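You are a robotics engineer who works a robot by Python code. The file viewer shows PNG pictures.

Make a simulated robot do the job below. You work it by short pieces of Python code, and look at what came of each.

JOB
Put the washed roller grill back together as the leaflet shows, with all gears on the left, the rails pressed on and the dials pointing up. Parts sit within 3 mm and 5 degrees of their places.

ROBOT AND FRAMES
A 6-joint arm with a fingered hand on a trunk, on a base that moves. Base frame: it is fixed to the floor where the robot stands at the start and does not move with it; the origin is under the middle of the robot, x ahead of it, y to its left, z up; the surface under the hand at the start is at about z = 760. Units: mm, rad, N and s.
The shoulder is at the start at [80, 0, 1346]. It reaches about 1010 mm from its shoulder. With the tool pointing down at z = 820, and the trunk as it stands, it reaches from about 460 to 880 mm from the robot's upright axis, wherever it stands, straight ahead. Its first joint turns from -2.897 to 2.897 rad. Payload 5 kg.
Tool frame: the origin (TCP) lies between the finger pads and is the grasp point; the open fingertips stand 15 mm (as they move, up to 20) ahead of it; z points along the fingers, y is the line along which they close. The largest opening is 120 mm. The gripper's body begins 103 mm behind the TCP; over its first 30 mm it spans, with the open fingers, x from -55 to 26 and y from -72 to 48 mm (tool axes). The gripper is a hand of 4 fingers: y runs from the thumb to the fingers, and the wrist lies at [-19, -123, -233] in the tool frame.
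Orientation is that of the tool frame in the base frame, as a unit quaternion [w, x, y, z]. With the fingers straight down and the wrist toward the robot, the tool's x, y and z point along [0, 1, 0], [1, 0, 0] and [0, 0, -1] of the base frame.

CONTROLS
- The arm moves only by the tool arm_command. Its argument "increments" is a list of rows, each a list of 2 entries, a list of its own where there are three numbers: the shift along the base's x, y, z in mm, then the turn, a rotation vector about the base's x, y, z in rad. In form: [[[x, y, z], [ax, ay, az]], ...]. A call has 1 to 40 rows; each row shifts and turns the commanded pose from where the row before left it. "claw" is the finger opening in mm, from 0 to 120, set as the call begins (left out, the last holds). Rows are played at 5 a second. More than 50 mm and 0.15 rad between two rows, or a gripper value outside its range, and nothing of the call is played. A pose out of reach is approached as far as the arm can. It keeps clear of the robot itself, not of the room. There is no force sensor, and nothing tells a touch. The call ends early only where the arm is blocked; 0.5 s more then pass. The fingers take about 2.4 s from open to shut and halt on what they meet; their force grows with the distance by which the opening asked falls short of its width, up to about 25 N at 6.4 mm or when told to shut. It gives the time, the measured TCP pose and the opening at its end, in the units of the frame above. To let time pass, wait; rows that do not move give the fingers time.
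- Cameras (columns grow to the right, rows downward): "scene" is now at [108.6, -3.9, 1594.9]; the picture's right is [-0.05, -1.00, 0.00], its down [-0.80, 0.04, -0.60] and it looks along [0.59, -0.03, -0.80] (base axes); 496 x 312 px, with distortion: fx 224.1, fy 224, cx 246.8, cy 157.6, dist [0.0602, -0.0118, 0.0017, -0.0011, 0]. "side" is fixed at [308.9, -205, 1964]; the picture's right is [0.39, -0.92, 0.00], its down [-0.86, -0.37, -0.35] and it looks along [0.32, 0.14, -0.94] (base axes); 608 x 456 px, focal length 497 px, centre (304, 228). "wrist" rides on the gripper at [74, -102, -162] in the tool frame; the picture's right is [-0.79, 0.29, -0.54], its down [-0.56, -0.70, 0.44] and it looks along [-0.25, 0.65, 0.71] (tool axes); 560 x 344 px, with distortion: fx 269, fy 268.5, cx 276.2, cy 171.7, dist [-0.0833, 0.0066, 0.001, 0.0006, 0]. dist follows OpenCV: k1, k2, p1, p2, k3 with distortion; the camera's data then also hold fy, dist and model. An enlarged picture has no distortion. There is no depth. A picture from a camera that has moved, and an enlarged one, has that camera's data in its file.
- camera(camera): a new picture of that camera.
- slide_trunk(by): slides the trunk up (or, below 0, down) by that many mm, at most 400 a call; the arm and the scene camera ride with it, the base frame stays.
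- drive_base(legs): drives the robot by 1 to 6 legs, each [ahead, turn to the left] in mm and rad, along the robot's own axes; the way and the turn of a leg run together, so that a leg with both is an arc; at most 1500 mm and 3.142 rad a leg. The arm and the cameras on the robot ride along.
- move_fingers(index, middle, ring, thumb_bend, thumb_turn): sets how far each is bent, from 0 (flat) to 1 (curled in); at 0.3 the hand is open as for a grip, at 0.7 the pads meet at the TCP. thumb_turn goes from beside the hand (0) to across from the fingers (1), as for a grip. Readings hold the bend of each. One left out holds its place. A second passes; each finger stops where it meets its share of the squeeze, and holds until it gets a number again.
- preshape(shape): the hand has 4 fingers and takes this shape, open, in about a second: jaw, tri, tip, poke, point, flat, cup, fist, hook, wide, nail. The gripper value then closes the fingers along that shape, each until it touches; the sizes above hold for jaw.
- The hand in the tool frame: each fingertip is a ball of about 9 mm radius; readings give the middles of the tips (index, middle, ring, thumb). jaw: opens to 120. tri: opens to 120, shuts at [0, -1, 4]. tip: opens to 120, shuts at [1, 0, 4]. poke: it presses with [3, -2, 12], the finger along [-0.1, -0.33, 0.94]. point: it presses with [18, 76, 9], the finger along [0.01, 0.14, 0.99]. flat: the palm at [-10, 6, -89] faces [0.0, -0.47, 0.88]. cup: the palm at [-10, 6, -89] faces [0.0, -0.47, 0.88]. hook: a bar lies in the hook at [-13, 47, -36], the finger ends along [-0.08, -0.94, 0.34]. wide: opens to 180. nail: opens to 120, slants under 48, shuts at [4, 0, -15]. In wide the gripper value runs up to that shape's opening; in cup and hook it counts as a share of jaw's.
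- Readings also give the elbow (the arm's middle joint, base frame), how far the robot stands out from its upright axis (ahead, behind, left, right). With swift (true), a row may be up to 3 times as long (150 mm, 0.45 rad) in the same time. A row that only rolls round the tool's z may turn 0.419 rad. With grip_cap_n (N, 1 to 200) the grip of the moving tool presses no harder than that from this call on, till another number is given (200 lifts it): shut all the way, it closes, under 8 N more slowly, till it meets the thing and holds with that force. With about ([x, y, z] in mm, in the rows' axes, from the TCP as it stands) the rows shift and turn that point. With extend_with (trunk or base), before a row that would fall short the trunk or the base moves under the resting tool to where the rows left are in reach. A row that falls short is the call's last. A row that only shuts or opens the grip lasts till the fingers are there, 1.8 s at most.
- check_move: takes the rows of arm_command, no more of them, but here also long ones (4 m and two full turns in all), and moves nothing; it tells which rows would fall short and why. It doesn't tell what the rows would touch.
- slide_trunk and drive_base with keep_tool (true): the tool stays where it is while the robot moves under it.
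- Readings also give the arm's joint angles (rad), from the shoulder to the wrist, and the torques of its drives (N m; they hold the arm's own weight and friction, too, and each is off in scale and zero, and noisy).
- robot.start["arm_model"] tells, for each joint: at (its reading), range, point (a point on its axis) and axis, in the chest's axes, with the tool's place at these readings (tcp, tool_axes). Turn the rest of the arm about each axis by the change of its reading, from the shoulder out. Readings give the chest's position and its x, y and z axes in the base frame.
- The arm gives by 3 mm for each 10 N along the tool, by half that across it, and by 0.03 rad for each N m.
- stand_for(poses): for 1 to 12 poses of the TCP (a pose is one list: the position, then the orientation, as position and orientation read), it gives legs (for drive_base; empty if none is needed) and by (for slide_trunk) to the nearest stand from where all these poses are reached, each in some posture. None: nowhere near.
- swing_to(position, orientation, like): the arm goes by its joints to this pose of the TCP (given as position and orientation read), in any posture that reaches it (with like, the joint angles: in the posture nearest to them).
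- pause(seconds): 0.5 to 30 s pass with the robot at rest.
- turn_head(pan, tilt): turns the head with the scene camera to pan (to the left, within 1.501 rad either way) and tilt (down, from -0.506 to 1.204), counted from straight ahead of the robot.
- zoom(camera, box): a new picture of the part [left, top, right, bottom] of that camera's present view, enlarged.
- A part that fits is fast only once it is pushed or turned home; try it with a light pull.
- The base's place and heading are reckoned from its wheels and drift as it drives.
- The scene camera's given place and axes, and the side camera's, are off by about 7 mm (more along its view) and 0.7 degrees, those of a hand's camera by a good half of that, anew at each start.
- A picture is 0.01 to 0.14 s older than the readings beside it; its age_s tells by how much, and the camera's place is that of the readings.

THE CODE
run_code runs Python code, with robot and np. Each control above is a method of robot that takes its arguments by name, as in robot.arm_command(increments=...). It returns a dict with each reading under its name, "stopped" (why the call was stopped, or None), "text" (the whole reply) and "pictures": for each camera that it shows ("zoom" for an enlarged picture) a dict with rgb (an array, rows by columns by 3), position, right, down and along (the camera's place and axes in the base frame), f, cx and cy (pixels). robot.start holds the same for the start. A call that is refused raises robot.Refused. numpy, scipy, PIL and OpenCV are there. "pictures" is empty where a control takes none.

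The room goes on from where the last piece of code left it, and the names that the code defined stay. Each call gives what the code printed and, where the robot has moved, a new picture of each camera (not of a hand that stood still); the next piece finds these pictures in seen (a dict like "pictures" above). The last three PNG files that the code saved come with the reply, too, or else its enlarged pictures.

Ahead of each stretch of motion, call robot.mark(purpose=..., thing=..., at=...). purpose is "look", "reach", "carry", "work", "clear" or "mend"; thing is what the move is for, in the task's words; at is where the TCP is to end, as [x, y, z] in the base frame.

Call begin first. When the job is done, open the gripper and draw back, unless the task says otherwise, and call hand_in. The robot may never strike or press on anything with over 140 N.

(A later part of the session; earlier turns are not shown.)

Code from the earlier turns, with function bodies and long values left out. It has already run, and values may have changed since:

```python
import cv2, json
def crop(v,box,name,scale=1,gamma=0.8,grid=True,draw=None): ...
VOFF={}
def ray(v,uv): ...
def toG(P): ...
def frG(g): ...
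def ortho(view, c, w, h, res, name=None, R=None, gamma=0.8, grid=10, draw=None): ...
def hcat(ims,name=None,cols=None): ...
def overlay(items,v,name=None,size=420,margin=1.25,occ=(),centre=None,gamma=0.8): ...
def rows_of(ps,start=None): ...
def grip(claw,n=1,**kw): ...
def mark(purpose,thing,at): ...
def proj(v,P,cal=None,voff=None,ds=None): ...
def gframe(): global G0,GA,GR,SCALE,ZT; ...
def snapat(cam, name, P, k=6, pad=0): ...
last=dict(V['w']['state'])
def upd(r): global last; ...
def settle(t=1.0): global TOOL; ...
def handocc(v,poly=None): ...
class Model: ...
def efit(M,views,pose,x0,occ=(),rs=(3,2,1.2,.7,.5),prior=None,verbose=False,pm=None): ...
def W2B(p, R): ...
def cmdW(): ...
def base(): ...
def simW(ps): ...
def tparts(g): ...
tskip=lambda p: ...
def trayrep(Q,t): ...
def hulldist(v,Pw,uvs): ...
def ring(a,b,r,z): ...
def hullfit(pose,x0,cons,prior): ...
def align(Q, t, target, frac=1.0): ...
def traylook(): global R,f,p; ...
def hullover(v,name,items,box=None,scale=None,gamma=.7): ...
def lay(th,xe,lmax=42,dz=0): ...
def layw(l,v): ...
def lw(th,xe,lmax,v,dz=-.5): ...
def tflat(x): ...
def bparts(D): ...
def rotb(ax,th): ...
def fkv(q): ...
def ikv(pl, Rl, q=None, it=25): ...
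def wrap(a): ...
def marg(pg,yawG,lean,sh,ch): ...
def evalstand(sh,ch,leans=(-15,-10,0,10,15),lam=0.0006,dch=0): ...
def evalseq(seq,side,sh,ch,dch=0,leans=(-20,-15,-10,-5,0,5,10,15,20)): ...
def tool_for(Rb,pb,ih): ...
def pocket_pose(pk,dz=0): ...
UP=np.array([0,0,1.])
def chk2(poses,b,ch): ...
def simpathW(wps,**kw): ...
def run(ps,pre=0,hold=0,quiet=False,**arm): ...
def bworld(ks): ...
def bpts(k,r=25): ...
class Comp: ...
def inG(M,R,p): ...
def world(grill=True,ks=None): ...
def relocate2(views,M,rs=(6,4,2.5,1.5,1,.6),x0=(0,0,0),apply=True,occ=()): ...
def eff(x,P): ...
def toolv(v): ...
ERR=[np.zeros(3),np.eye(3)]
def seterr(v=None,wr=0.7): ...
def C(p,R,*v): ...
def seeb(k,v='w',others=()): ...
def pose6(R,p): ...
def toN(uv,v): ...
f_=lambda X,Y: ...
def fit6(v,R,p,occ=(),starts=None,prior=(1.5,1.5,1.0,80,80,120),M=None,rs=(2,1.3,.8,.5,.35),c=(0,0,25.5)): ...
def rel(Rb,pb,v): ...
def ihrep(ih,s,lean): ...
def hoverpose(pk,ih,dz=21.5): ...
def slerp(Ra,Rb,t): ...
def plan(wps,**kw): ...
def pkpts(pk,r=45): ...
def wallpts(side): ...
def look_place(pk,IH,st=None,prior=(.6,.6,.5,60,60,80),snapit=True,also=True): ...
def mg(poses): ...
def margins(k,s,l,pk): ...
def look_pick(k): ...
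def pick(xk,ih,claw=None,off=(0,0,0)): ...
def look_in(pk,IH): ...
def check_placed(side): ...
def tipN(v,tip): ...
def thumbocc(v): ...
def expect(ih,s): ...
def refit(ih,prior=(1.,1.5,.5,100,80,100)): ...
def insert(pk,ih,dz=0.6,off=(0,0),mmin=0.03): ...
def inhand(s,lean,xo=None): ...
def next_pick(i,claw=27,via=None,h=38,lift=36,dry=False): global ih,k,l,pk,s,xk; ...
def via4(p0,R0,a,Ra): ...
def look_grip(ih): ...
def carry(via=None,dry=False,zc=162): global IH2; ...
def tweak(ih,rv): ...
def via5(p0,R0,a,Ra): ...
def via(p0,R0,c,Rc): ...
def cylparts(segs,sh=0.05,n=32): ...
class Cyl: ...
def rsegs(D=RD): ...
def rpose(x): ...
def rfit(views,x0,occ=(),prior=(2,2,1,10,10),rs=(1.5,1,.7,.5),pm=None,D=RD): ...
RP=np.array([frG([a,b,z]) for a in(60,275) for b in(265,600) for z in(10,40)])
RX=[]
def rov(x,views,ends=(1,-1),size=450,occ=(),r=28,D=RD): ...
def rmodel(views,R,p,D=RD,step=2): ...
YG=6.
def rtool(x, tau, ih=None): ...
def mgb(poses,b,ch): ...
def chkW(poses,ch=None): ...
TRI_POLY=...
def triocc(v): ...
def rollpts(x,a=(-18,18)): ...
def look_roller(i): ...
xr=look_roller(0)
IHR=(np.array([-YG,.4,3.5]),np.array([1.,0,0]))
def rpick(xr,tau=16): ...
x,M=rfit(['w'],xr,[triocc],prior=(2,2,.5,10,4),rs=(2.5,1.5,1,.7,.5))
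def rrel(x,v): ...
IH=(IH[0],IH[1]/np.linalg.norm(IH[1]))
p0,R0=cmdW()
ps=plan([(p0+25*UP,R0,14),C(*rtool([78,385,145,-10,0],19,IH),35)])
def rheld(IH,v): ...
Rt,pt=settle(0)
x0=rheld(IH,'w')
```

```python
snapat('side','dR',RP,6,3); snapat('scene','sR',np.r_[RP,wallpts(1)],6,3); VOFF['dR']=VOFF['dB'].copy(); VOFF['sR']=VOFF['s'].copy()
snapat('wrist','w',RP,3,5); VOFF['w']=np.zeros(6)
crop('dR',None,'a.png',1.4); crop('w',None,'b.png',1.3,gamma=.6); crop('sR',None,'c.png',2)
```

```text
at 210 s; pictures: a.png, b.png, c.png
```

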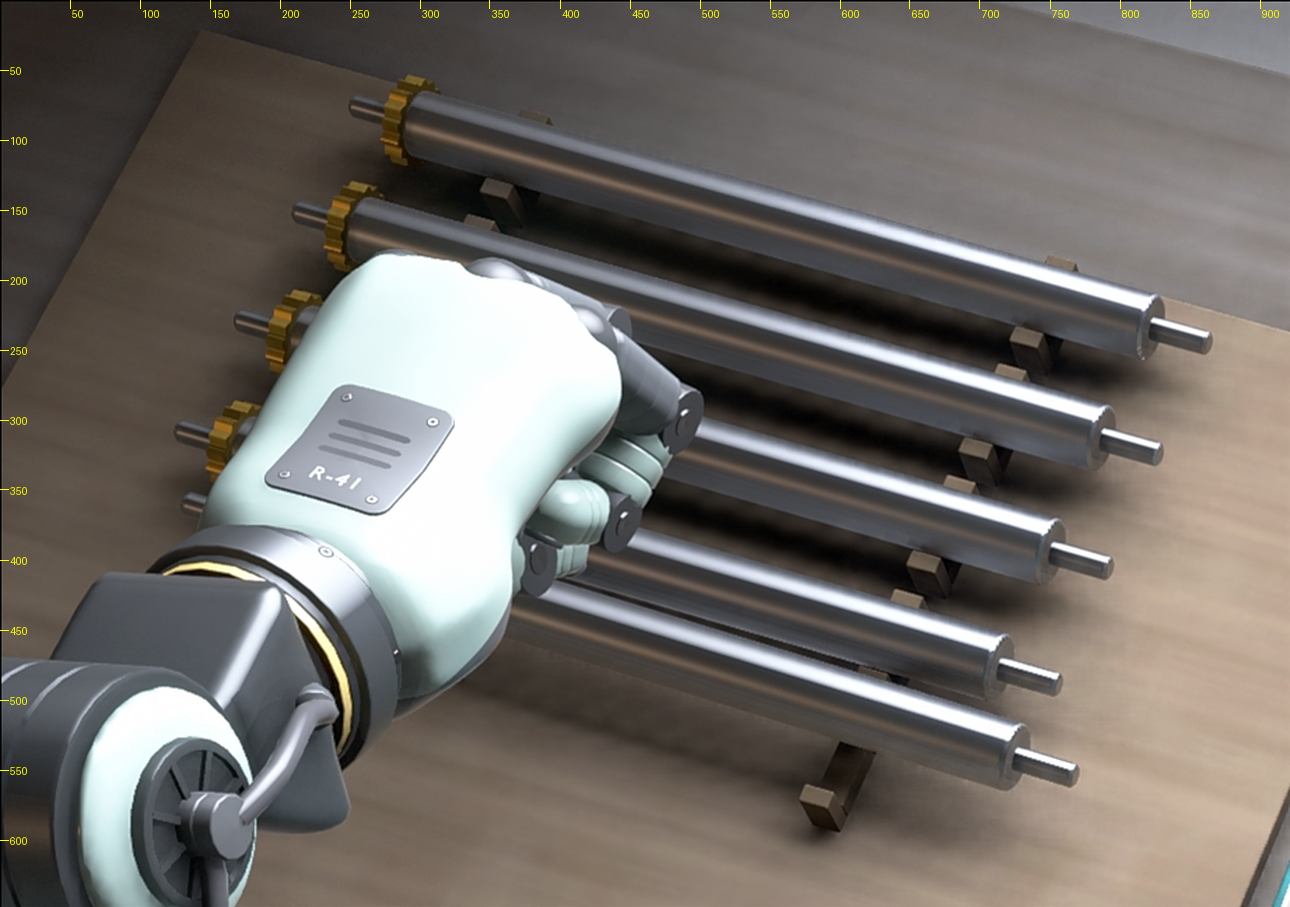

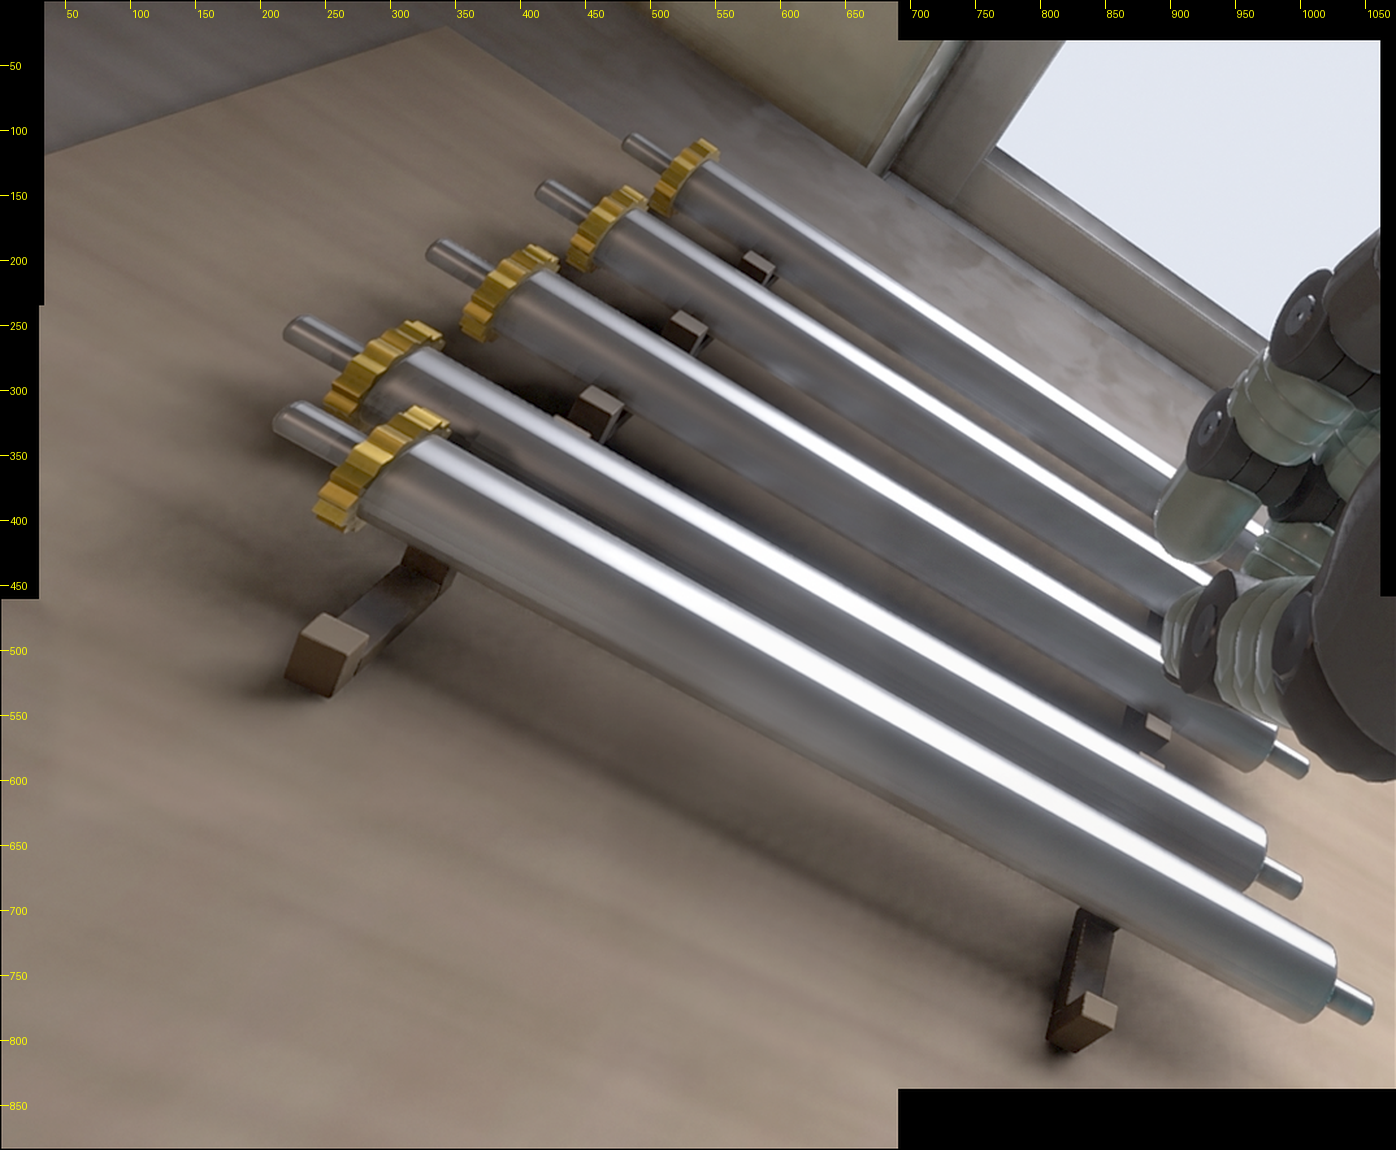

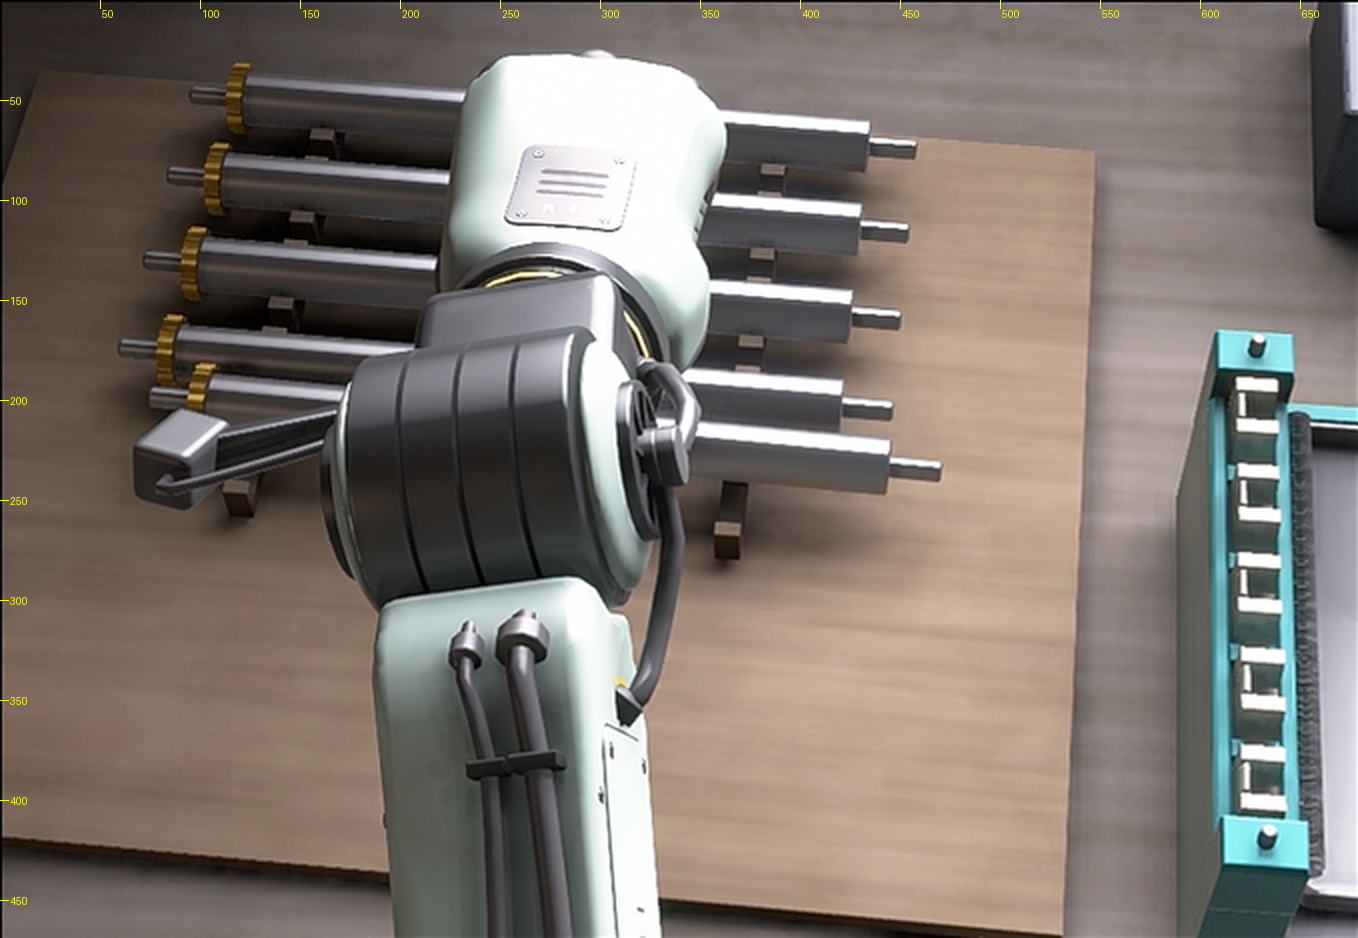

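```python
Rt,pt=toolv('w')
def intool(v,uv,xp):
    Rt,pt=toolv(v); o,d=ray(v,uv); o=Rt.T@(o-pt); d=Rt.T@d; return o+d*(xp-o[0])/d[0]
for n,uv,xp in(('idx dip',(1210,428),20.5),('idx pip',(1300,315),21),('th ip',(1205,632),10),('th mcp',(1290,628),11)):
    print(n,intool('w',np.array(uv)/1.3,xp))
print(last['fingertips'],last['bend'])
def armocc_box(v,poly):
    def occ(Pw,c): return np.array([cv2.pointPolygonTest(np.array(poly,np.float32),(float(a),float(b)),False)>0 for a,b in proj(v,Pw)])
    return occ
POLY={'dR':np.array([(350,245),(540,245),(720,400),(640,540),(400,740),(0,900),(0,650),(190,520)])/1.4,'sR':np.array([(460,50),(720,60),(730,380),(690,700),(370,700),(130,510),(130,405),(340,380)])/2}
def occs(v): return armocc_box(v,POLY[v]) if v in POLY else triocc(v)
occs.perview=1
for i in range(1,5):
    x,M=rfit(['dR','sR'],RX[i],[occs],prior=(2,2,.5,10,3)); print(i,x-RX[i],round(efit.q,2))
best=[]
for dx in(94,97,100):
    for dy in(-21,-18,-15):
        for z in(29,32):
            x,M=rfit(['dR','sR','w'],np.array([dx,432+dy,z,-19,0]),[occs],prior=(3,3,3,15,15),rs=(2.5,1.5,1,.6)); best.append((efit.q,x))
best.sort(key=lambda b:-b[0]); print(best[:3]); xr=best[0][1]
hcat(rov(xr,['dR','sR','w'],size=450,occ=[occs],r=32),'a.png',4)
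```

```text
idx dip [20.5  22.43 -8.22]
idx pip [ 21.    37.94 -32.96]
th ip [ 10.   -20.91 -16.71]
th mcp [ 11.   -30.06 -47.47]
[[11.6, 10.6, 5.4], [-10.8, 9.0, 5.1], [-32.5, -8.4, -66.3], [0.4, -10.6, 3.1]] [0.68, 0.7, 0.95, 0.7, 1.0]
1 [-0.05 -0.01 -0.13  0.53 -0.7 ] 0.21
2 [ 0.09  0.05 -0.18 -0.37 -0.59] 0.22
3 [ 0.1   0.07 -0.1  -0.6  -0.27] 0.26
4 [ 0.08  0.13 -0.13 -0.21 -0.51] 0.25
[(np.float64(0.25853658536585367), array([ 96.22, 411.44,  32.27, -24.12,  12.79])), (np.float64(0.2295751633986928), array([ 96.69, 418.54,  31.87, -16.41,  24.14])), (np.float64(0.22682926829268293), array([ 95.62, 410.98,  33.14, -23.63,  13.09]))]
at 210 s; pictures: a.png
```

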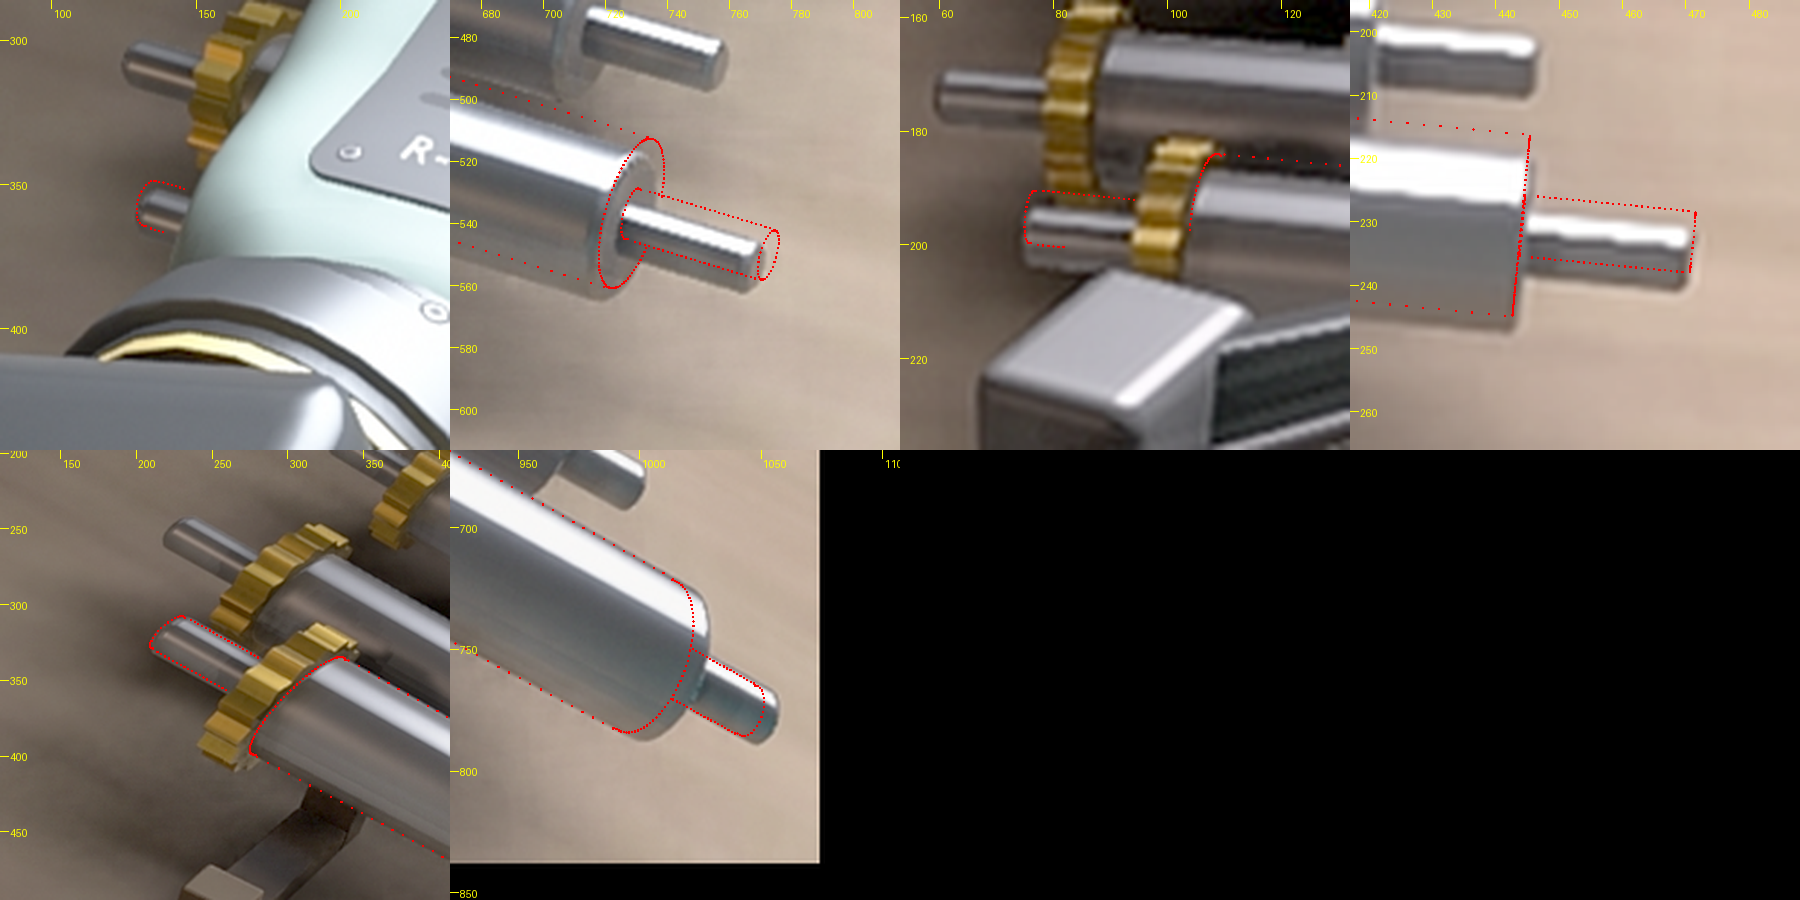

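```python
best=[]
for dx in(94.5,96.5):
    for dy in(410,412):
        for z in(28,29.5,31):
            x,M=rfit(['dR','sR'],np.array([dx,dy,z,-22,0]),[occs],prior=(3,3,3,15,8),rs=(2,1.3,.8,.5)); best.append((round(efit.q,2),x))
best.sort(key=lambda b:-b[0]); print(best[:4]); xr=best[0][1]
xw,M=rfit(['w'],xr,[occs],prior=(3,3,.3,5,2),rs=(3,2,1.3,.8,.5)); print(xw,efit.q)
hcat(rov(xr,['dR','sR'],size=450,occ=[occs],r=32)+rov(xw,['w'],size=450,occ=[occs],r=32),'a.png',4)
ortho('dR',frG([110,340,19]),120,120,7,'b.png',R=GR,gamma=.6)
```

```text
[(np.float64(0.32), array([ 95.7 , 410.95,  28.79, -35.18,  -3.57])), (np.float64(0.31), array([ 94.93, 411.55,  30.84, -33.46,   2.62])), (np.float64(0.31), array([ 95.07, 411.61,  30.55, -33.62,   2.48])), (np.float64(0.3), array([ 95.37, 410.89,  29.65, -34.65,  -2.44]))]
[ 98.48 413.17  28.82 -34.65  -3.7 ] 0.28865979381443296
at 210 s; pictures: a.png, b.png
```

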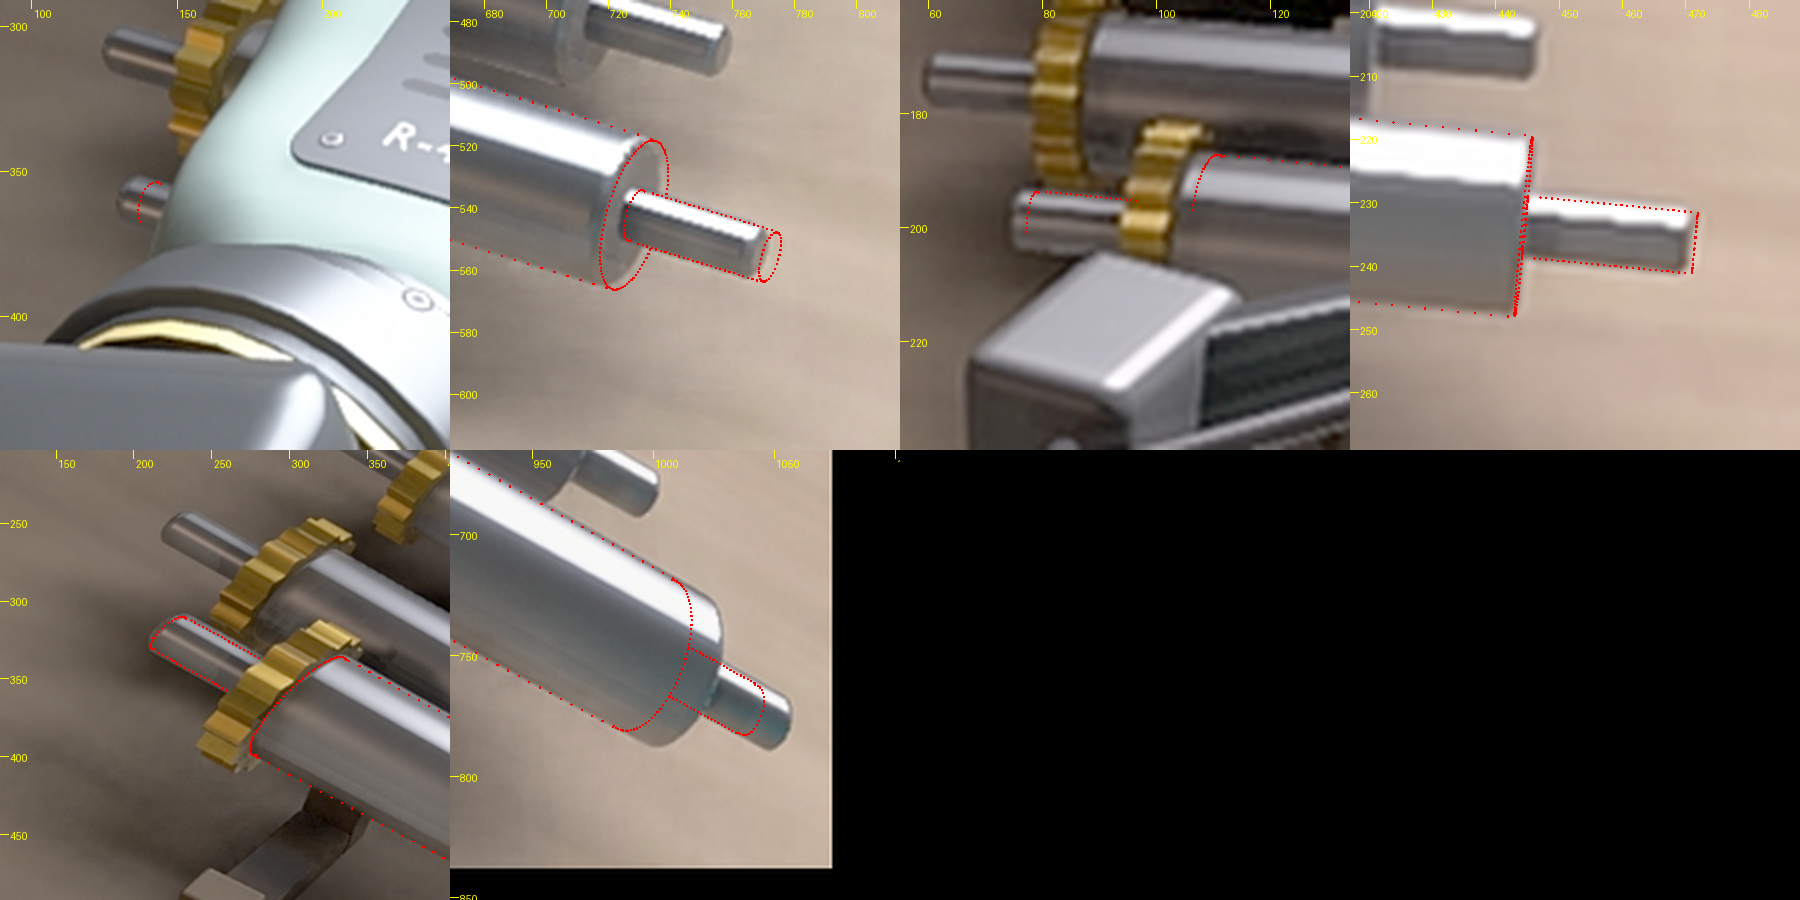

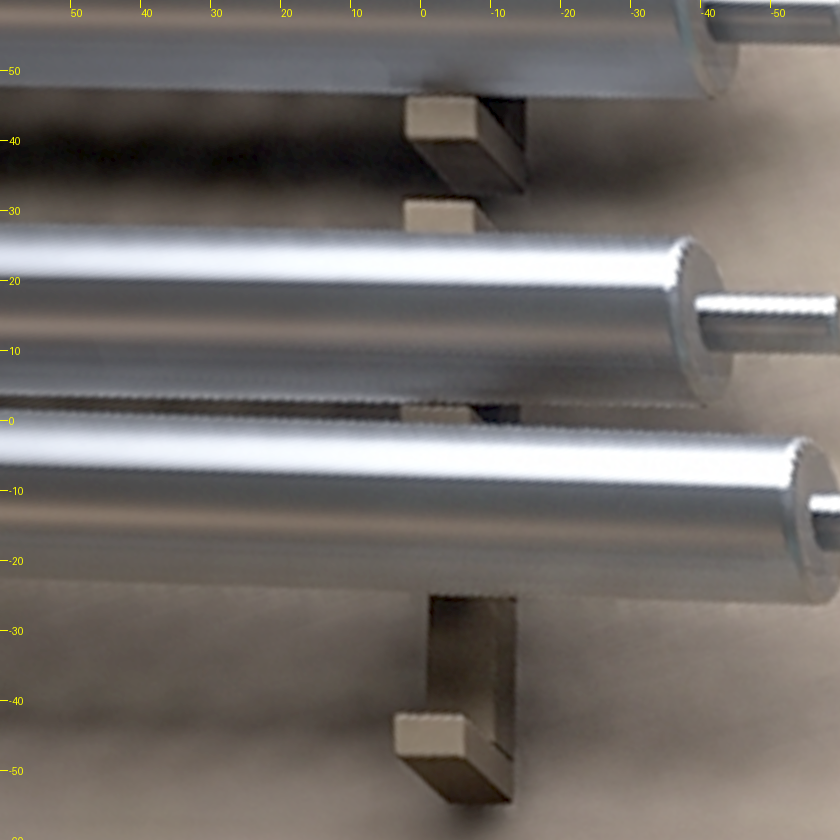

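```python
best=[]
for dx in(92,93.5,95):
    for dy in(411.5,413):
        x,M=rfit(['dR','sR','w'],np.array([dx,dy,33,-33,0]),[occs],prior=(3,3,3,15,8),rs=(2,1.3,.8,.5)); best.append((round(efit.q,2),x))
best.sort(key=lambda b:-b[0]); print(best[:4]); xr=best[0][1]
xf,M=rfit(['dR','sR'],xr,[occs],prior=(3,3,1,5,5),rs=(1,.7,.5)); print(xf,efit.q)
xw,M=rfit(['w'],xr,[occs],prior=(3,3,2,5,5),rs=(2,1.3,.8,.5)); print(xw,efit.q)
hcat(rov(xf,['dR','sR'],size=450,occ=[occs],r=32)+rov(xw,['w'],size=450,occ=[occs],r=32),'a.png',4)
```

```text
[(np.float64(0.19), array([ 94.22, 411.41,  32.39, -32.97,  -0.37])), (np.float64(0.19), array([ 94.32, 411.68,  32.19, -34.26,  -2.6 ])), (np.float64(0.19), array([ 94.99, 411.4 ,  34.  , -31.81,   2.18])), (np.float64(0.13), array([ 94.01, 411.62,  34.68, -40.02,  -1.63]))]
[ 94.3  411.4   32.32 -33.63   0.7 ] 0.2213225371120108
[ 95.15 411.55  33.83 -33.07   0.16] 0.3422680412371134
at 210 s; pictures: a.png
```

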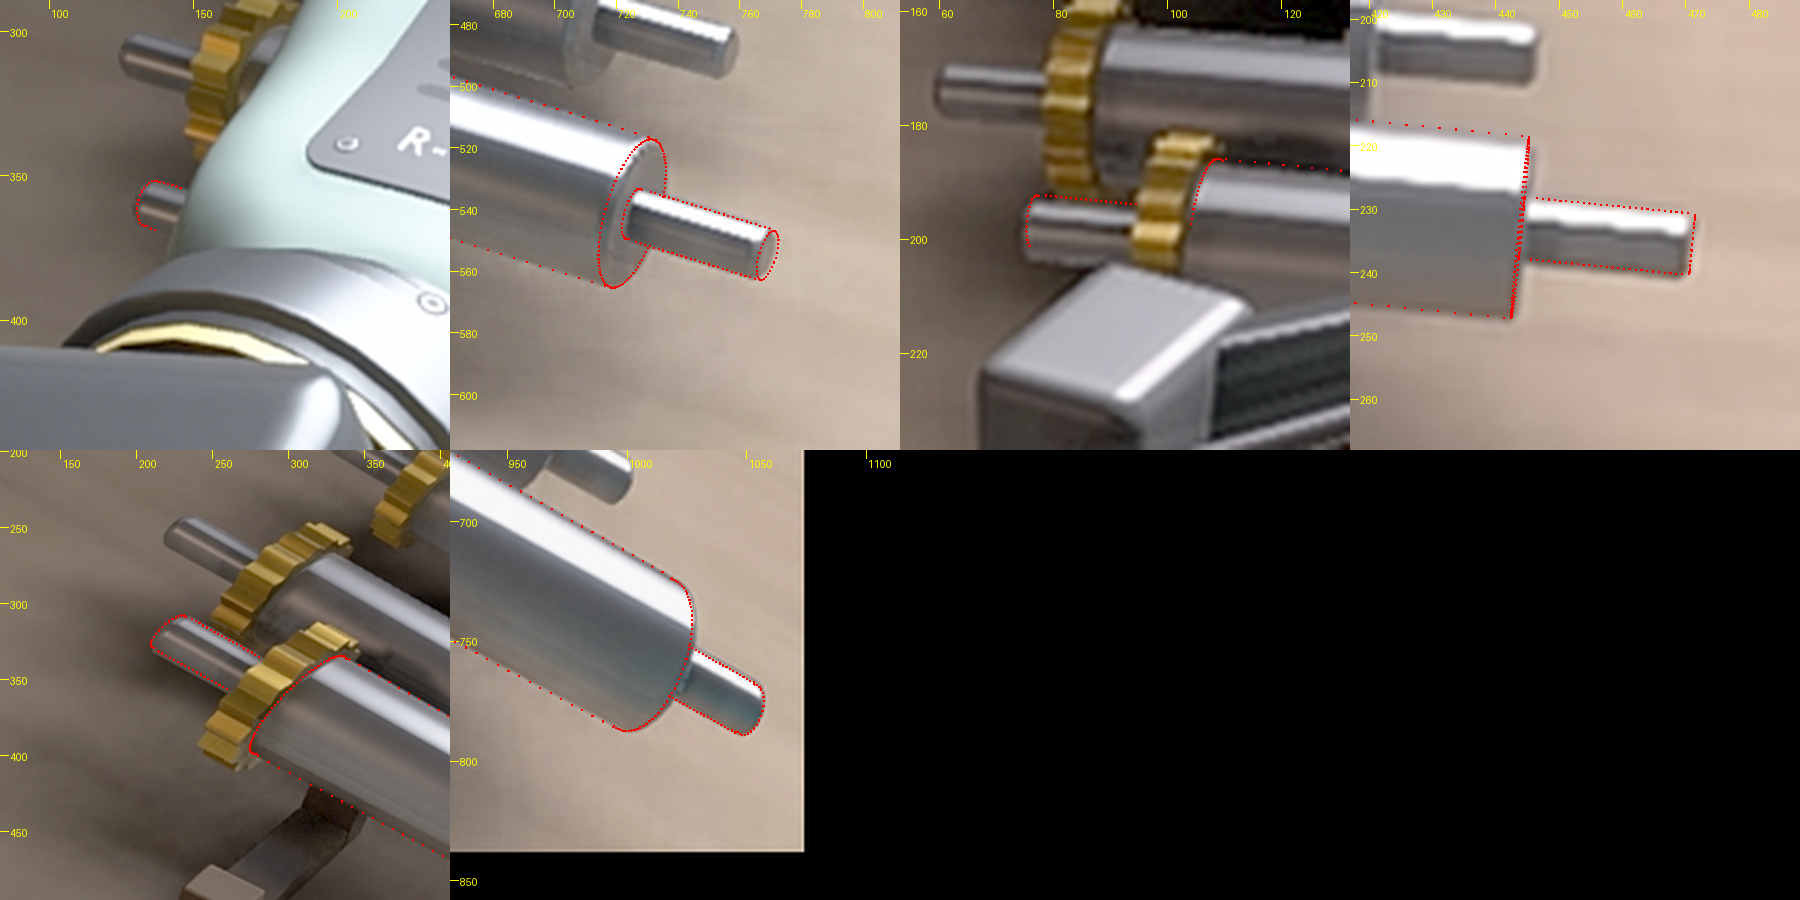

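```python
RX0_old=RX[0].copy(); RX[0]=np.array([94.4,411.4,32.8,-33.5,0.3])
IHR=(np.array([-YG,0.,-1.3]),np.array([1.,0,0]))
ERR[0]=GR@np.array([1.5,-2.4,.8])
a,Ra=rtool(RX[0],39,IHR); mark('mend','roller',a)
ps=plan([C(a-Ra[:,2]*38,Ra,30)]); print(np.array([toG(p) for p,R in ps]).round(0).astype(int).tolist()); print(mg([(a,Ra)]))
print(robot.check_move(increments=rows_of(ps+[W2B(*C(a,Ra))]))['text'].split('\n')[0])
run(ps,claw=28); settle(.8); print(last['fingertips'])
def look_roller(i,pz=1.0):
    snapat('wrist','w',rollpts(RX[i]),3,5); VOFF['w']=np.zeros(6); best=[]
    for d in([0,0,0],[0,1.5,0],[0,-1.5,0],[0,0,1.2],[0,0,-1.2]):
        x,M=rfit(['w'],RX[i]+np.r_[d,0,0],[triocc],prior=(2,2,pz,4,3),rs=(2,1.3,.8,.5),pm=RX[i]); best.append((round(efit.q,2),x))
    best.sort(key=lambda b:-b[0]); x=best[0][1]; print('shift',[(q,y-RX[i]) for q,y in best[:3]]); seterr('w')
    hcat(rov(x,['w'],size=600,occ=[triocc],r=36),'a.png'); return x
xr=look_roller(0)
```

```text
5 rows, least margin 0.73 at 0
[[78, 393, 135], [76, 400, 113], [74, 407, 91], [72, 414, 69], [72, 417, 61]]
[0.21]
every row is in reach
t 211.3 stop None pos [727.7 420.  825.3] G [ 72.95 415.13  60.95] err [ 1.45 -1.7   0.43] [-0.43 -1.24 -5.81] w 27.8 chest [114.4, 193.2, 1420.2]
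[[10.5, 22.0, 5.4], [-10.7, 22.8, 3.8], [-32.5, -8.4, -66.3], [-0.4, -24.3, 3.3]]
shift [(np.float64(0.31), array([-0.32,  0.54,  1.53, -1.84, -0.05])), (np.float64(0.29), array([-0.36,  0.53,  1.53, -1.51, -0.05])), (np.float64(0.29), array([-0.33,  0.53,  1.52, -1.84,  0.03]))]
err G [ 1.06 -1.59  1.32] [-2.19 -2.1  -6.88]
at 211 s; pictures: scene, wrist, side, a.png
```

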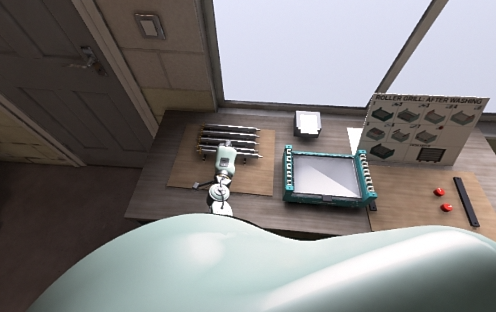

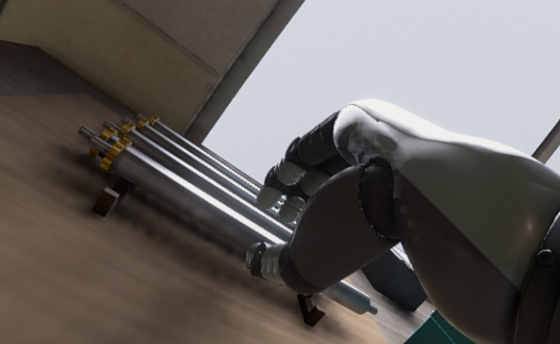

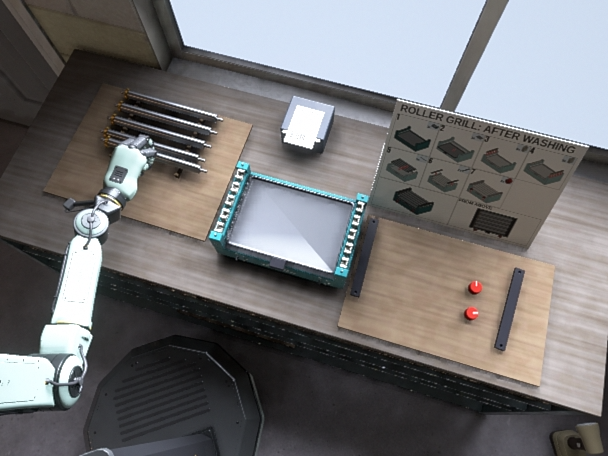

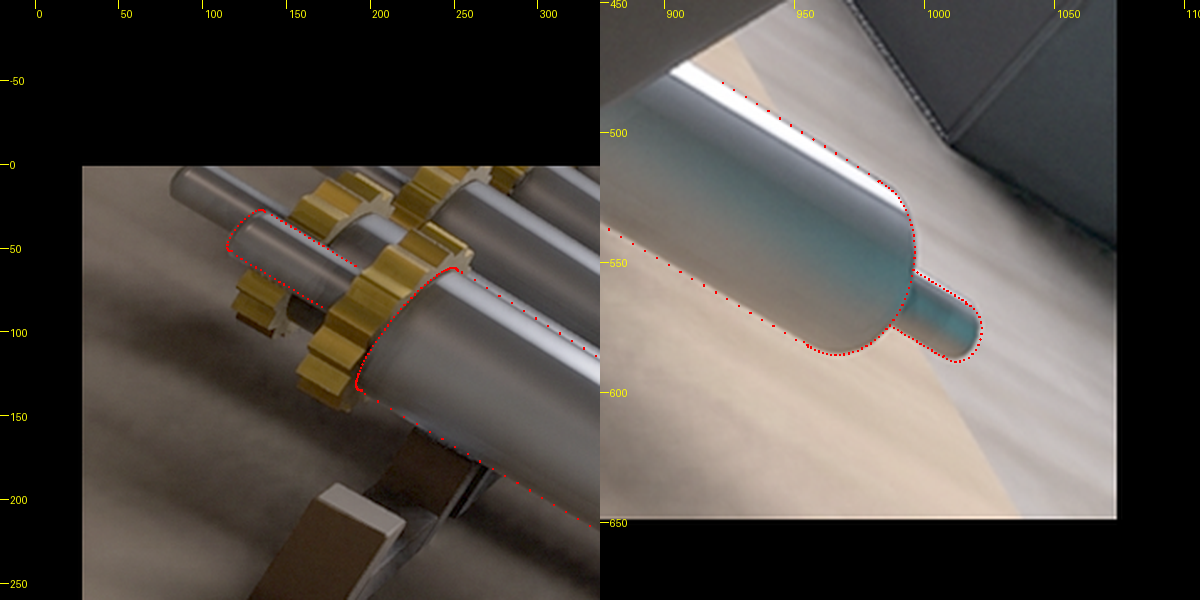

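```python
IHR=(np.array([-YG,-.5,-1.5]),np.array([1.,0,0]))
def rpick(xr,tau,cap=16):
    a,Ra=rtool(xr,tau,IHR); p0,R0=cmdW(); h=-(p0+ERR[0]-a)@Ra[:,2]
    ps=[W2B(*C(a-z*Ra[:,2],Ra)) for z in(h-7,h*.55,h*.3,h*.12,h*.03,0)]
    run(ps,quiet=True); print(last['fingertips']); grip(0,1,grip_cap_n=cap)
def look_held(IH,views=('w',),prior=(2,2,2,15,15),starts=None,k=3,show=True):
    Rt,pt=settle(.5); d=(Rt@IH[1])@GR; x0=np.r_[toG(pt+Rt@IH[0]),-d[0]*1e3,d[2]*1e3]
    snapat('wrist','w',rollpts(x0,(-25,25)),k,5); VOFF['w']=np.zeros(6); best=[]
    for d in starts or([0,0,0,0,0],[0,0,2,0,0],[0,0,-2,0,0],[0,0,0,15,0],[0,0,0,-15,0],[0,0,0,0,20],[0,0,0,0,-20]):
        x,M=rfit(['w'],x0+d,[triocc],prior=prior,rs=(3,2,1.3,.8,.5),pm=x0); best.append((round(efit.q,2),x))
    best.sort(key=lambda b:-b[0]); x=best[0][1]; I=rrel(x,'w'); print('q',[b[0] for b in best],'x',x,'in tool',I[0],I[1][1:]*1e3,last['fingertips'])
    if show: hcat(rov(x,['w'],size=600,occ=[triocc],r=36),'a.png')
    return I,x
rpick(xr,39)
IH,x=look_held(IHR); print(last['joint torques'])
```

```text
[[10.5, 22.0, 5.4], [-10.7, 22.8, 3.8], [-32.5, -8.4, -66.3], [0.2, -23.3, 3.1]]
t 214.2 stop None pos [753.2 422.3 799.5] G [ 98.55 414.73  35.15] err [ 2.43 -0.85  2.99] [ 6.24 -6.25 -5.3 ] w 17.8 chest [113.9, 192.8, 1421.0]
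[[11.0, 16.3, 4.9], [-11.2, 16.2, 4.2], [-33.5, -7.6, -72.8], [-0.5, -17.8, 3.2]] [0.65, 0.66, 0.99, 0.64, 1.0]
q [np.float64(0.43), np.float64(0.39), np.float64(0.28), np.float64(0.25), np.float64(0.24), np.float64(0.22), np.float64(0.17)] x [ 93.81 411.12  35.96 -60.95  12.97] in tool [-5.91 -1.35 -1.84] [25.96 12.69] [[11.0, 16.3, 4.9], [-11.2, 16.2, 4.2], [-33.5, -7.6, -72.8], [-0.5, -17.8, 3.2]]
[0.54, 10.49, 0.7, 7.51, -0.46, 0.01, 0.09]
at 214 s; pictures: scene, wrist, side, a.png
```

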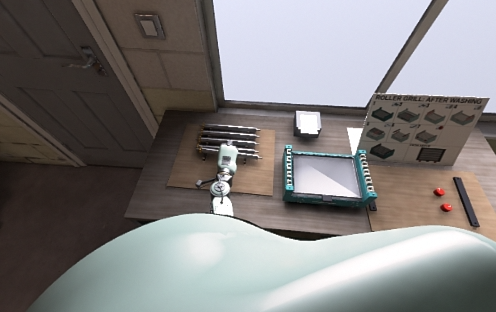

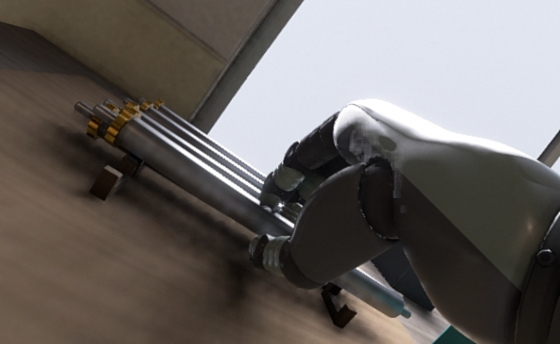

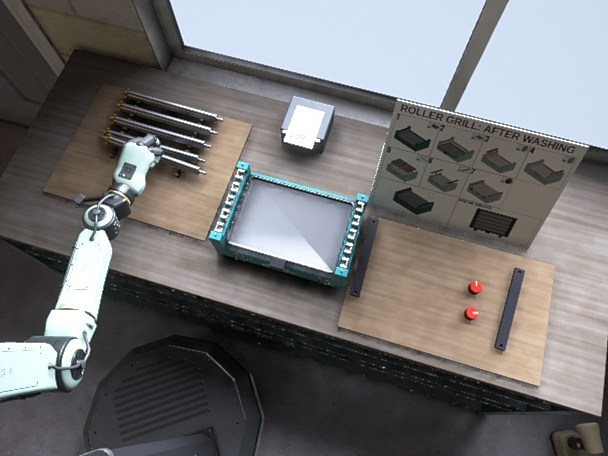

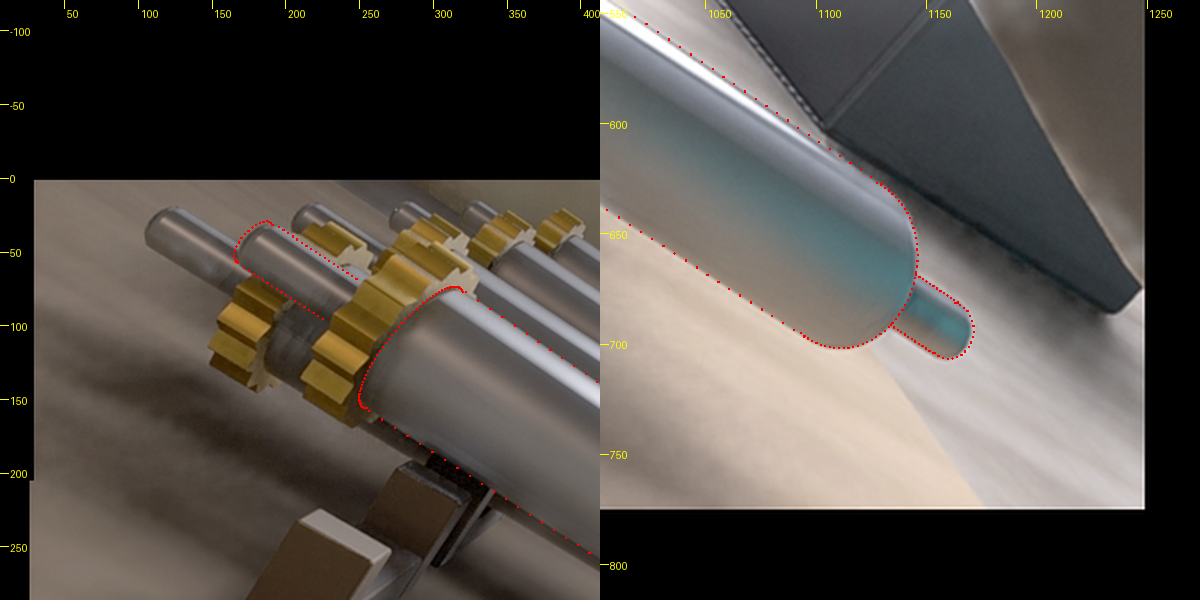

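```python
p0,R0=cmdW(); tq0=np.array(last['joint torques'])
run([W2B(p0+z*UP-GR[:,0]*z*.25,R0) for z in(3,8,12)],hold=5)
IH2,x=look_held(IH); print(np.array(last['joint torques'])-tq0)
```

```text
t 216.0 stop None pos [749.7 421.  807.5] G [ 94.93 413.8   43.15] err [ 1.91 -1.84 -1.01] [ 2.65 -4.57 -8.07] w 17.4 chest [114.0, 192.1, 1419.4]
q [np.float64(0.39), np.float64(0.38), np.float64(0.38), np.float64(0.38), np.float64(0.35), np.float64(0.33), np.float64(0.23)] x [ 91.86 412.    44.91 -65.5  -10.82] in tool [-5.42 -1.36 -1.24] [14.38 27.7 ] [[11.0, 16.3, 4.9], [-11.2, 16.2, 4.2], [-33.6, -5.0, -78.5], [-0.4, -19.6, 2.7]]
[-0.81  2.28 -0.37  3.16 -0.06  0.52  0.15]
at 216 s; pictures: scene, wrist, side, a.png
```

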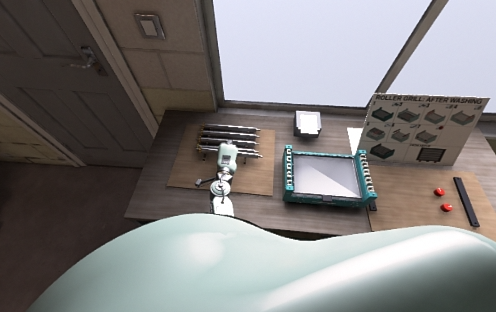

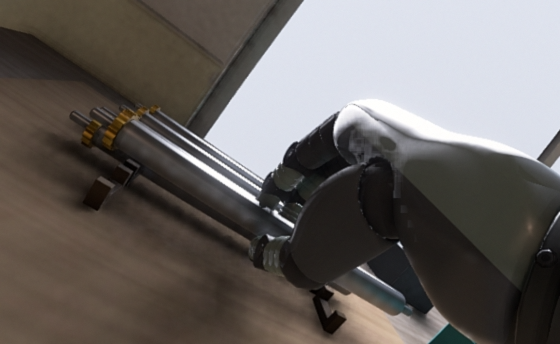

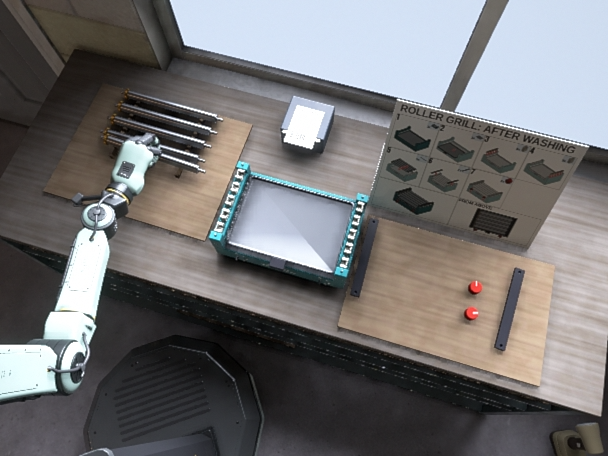

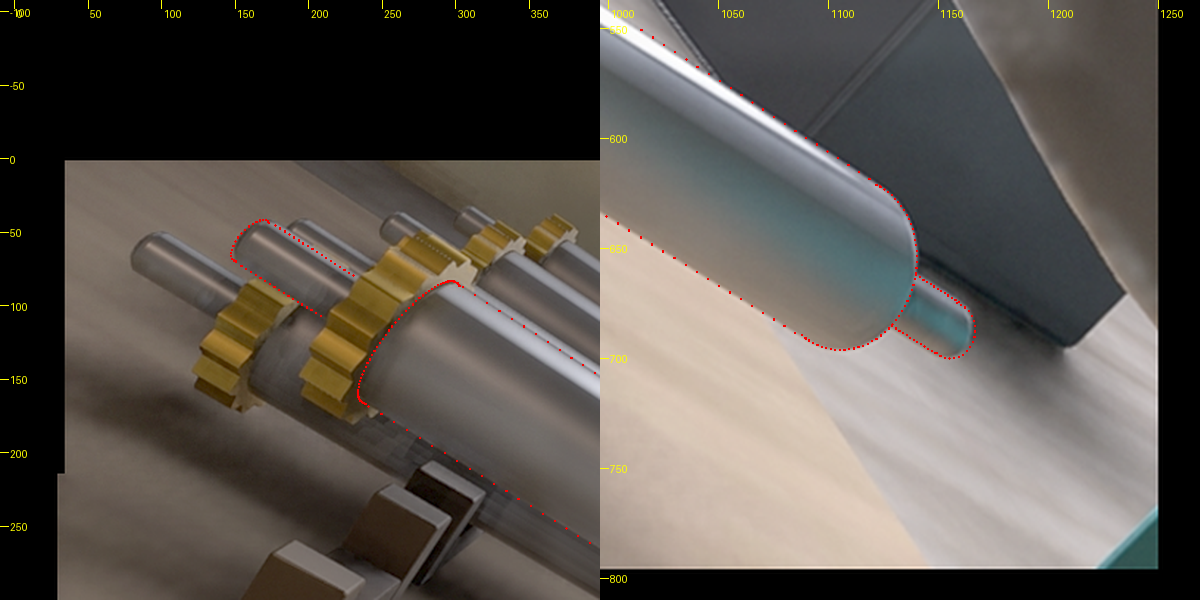

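```python
upd(robot.pause(seconds=2))
IH3,x=look_held(IH2,starts=[[0,0,0,0,0],[0,0,-1.5,0,0],[0,0,0,0,-15]]); print(last['joint torques'])
```

```text
q [np.float64(0.39), np.float64(0.34), np.float64(0.31)] x [ 91.95 412.06  44.86 -66.98 -11.24] in tool [-5.36 -1.32 -1.15] [15.27 28.95] [[11.0, 16.3, 4.9], [-11.2, 16.2, 4.2], [-33.6, -5.0, -78.5], [-0.4, -19.6, 2.7]]
[0.07, 12.67, -0.1, 10.19, -0.49, 0.47, 0.27]
at 218 s; pictures: scene, wrist, side, a.png
```

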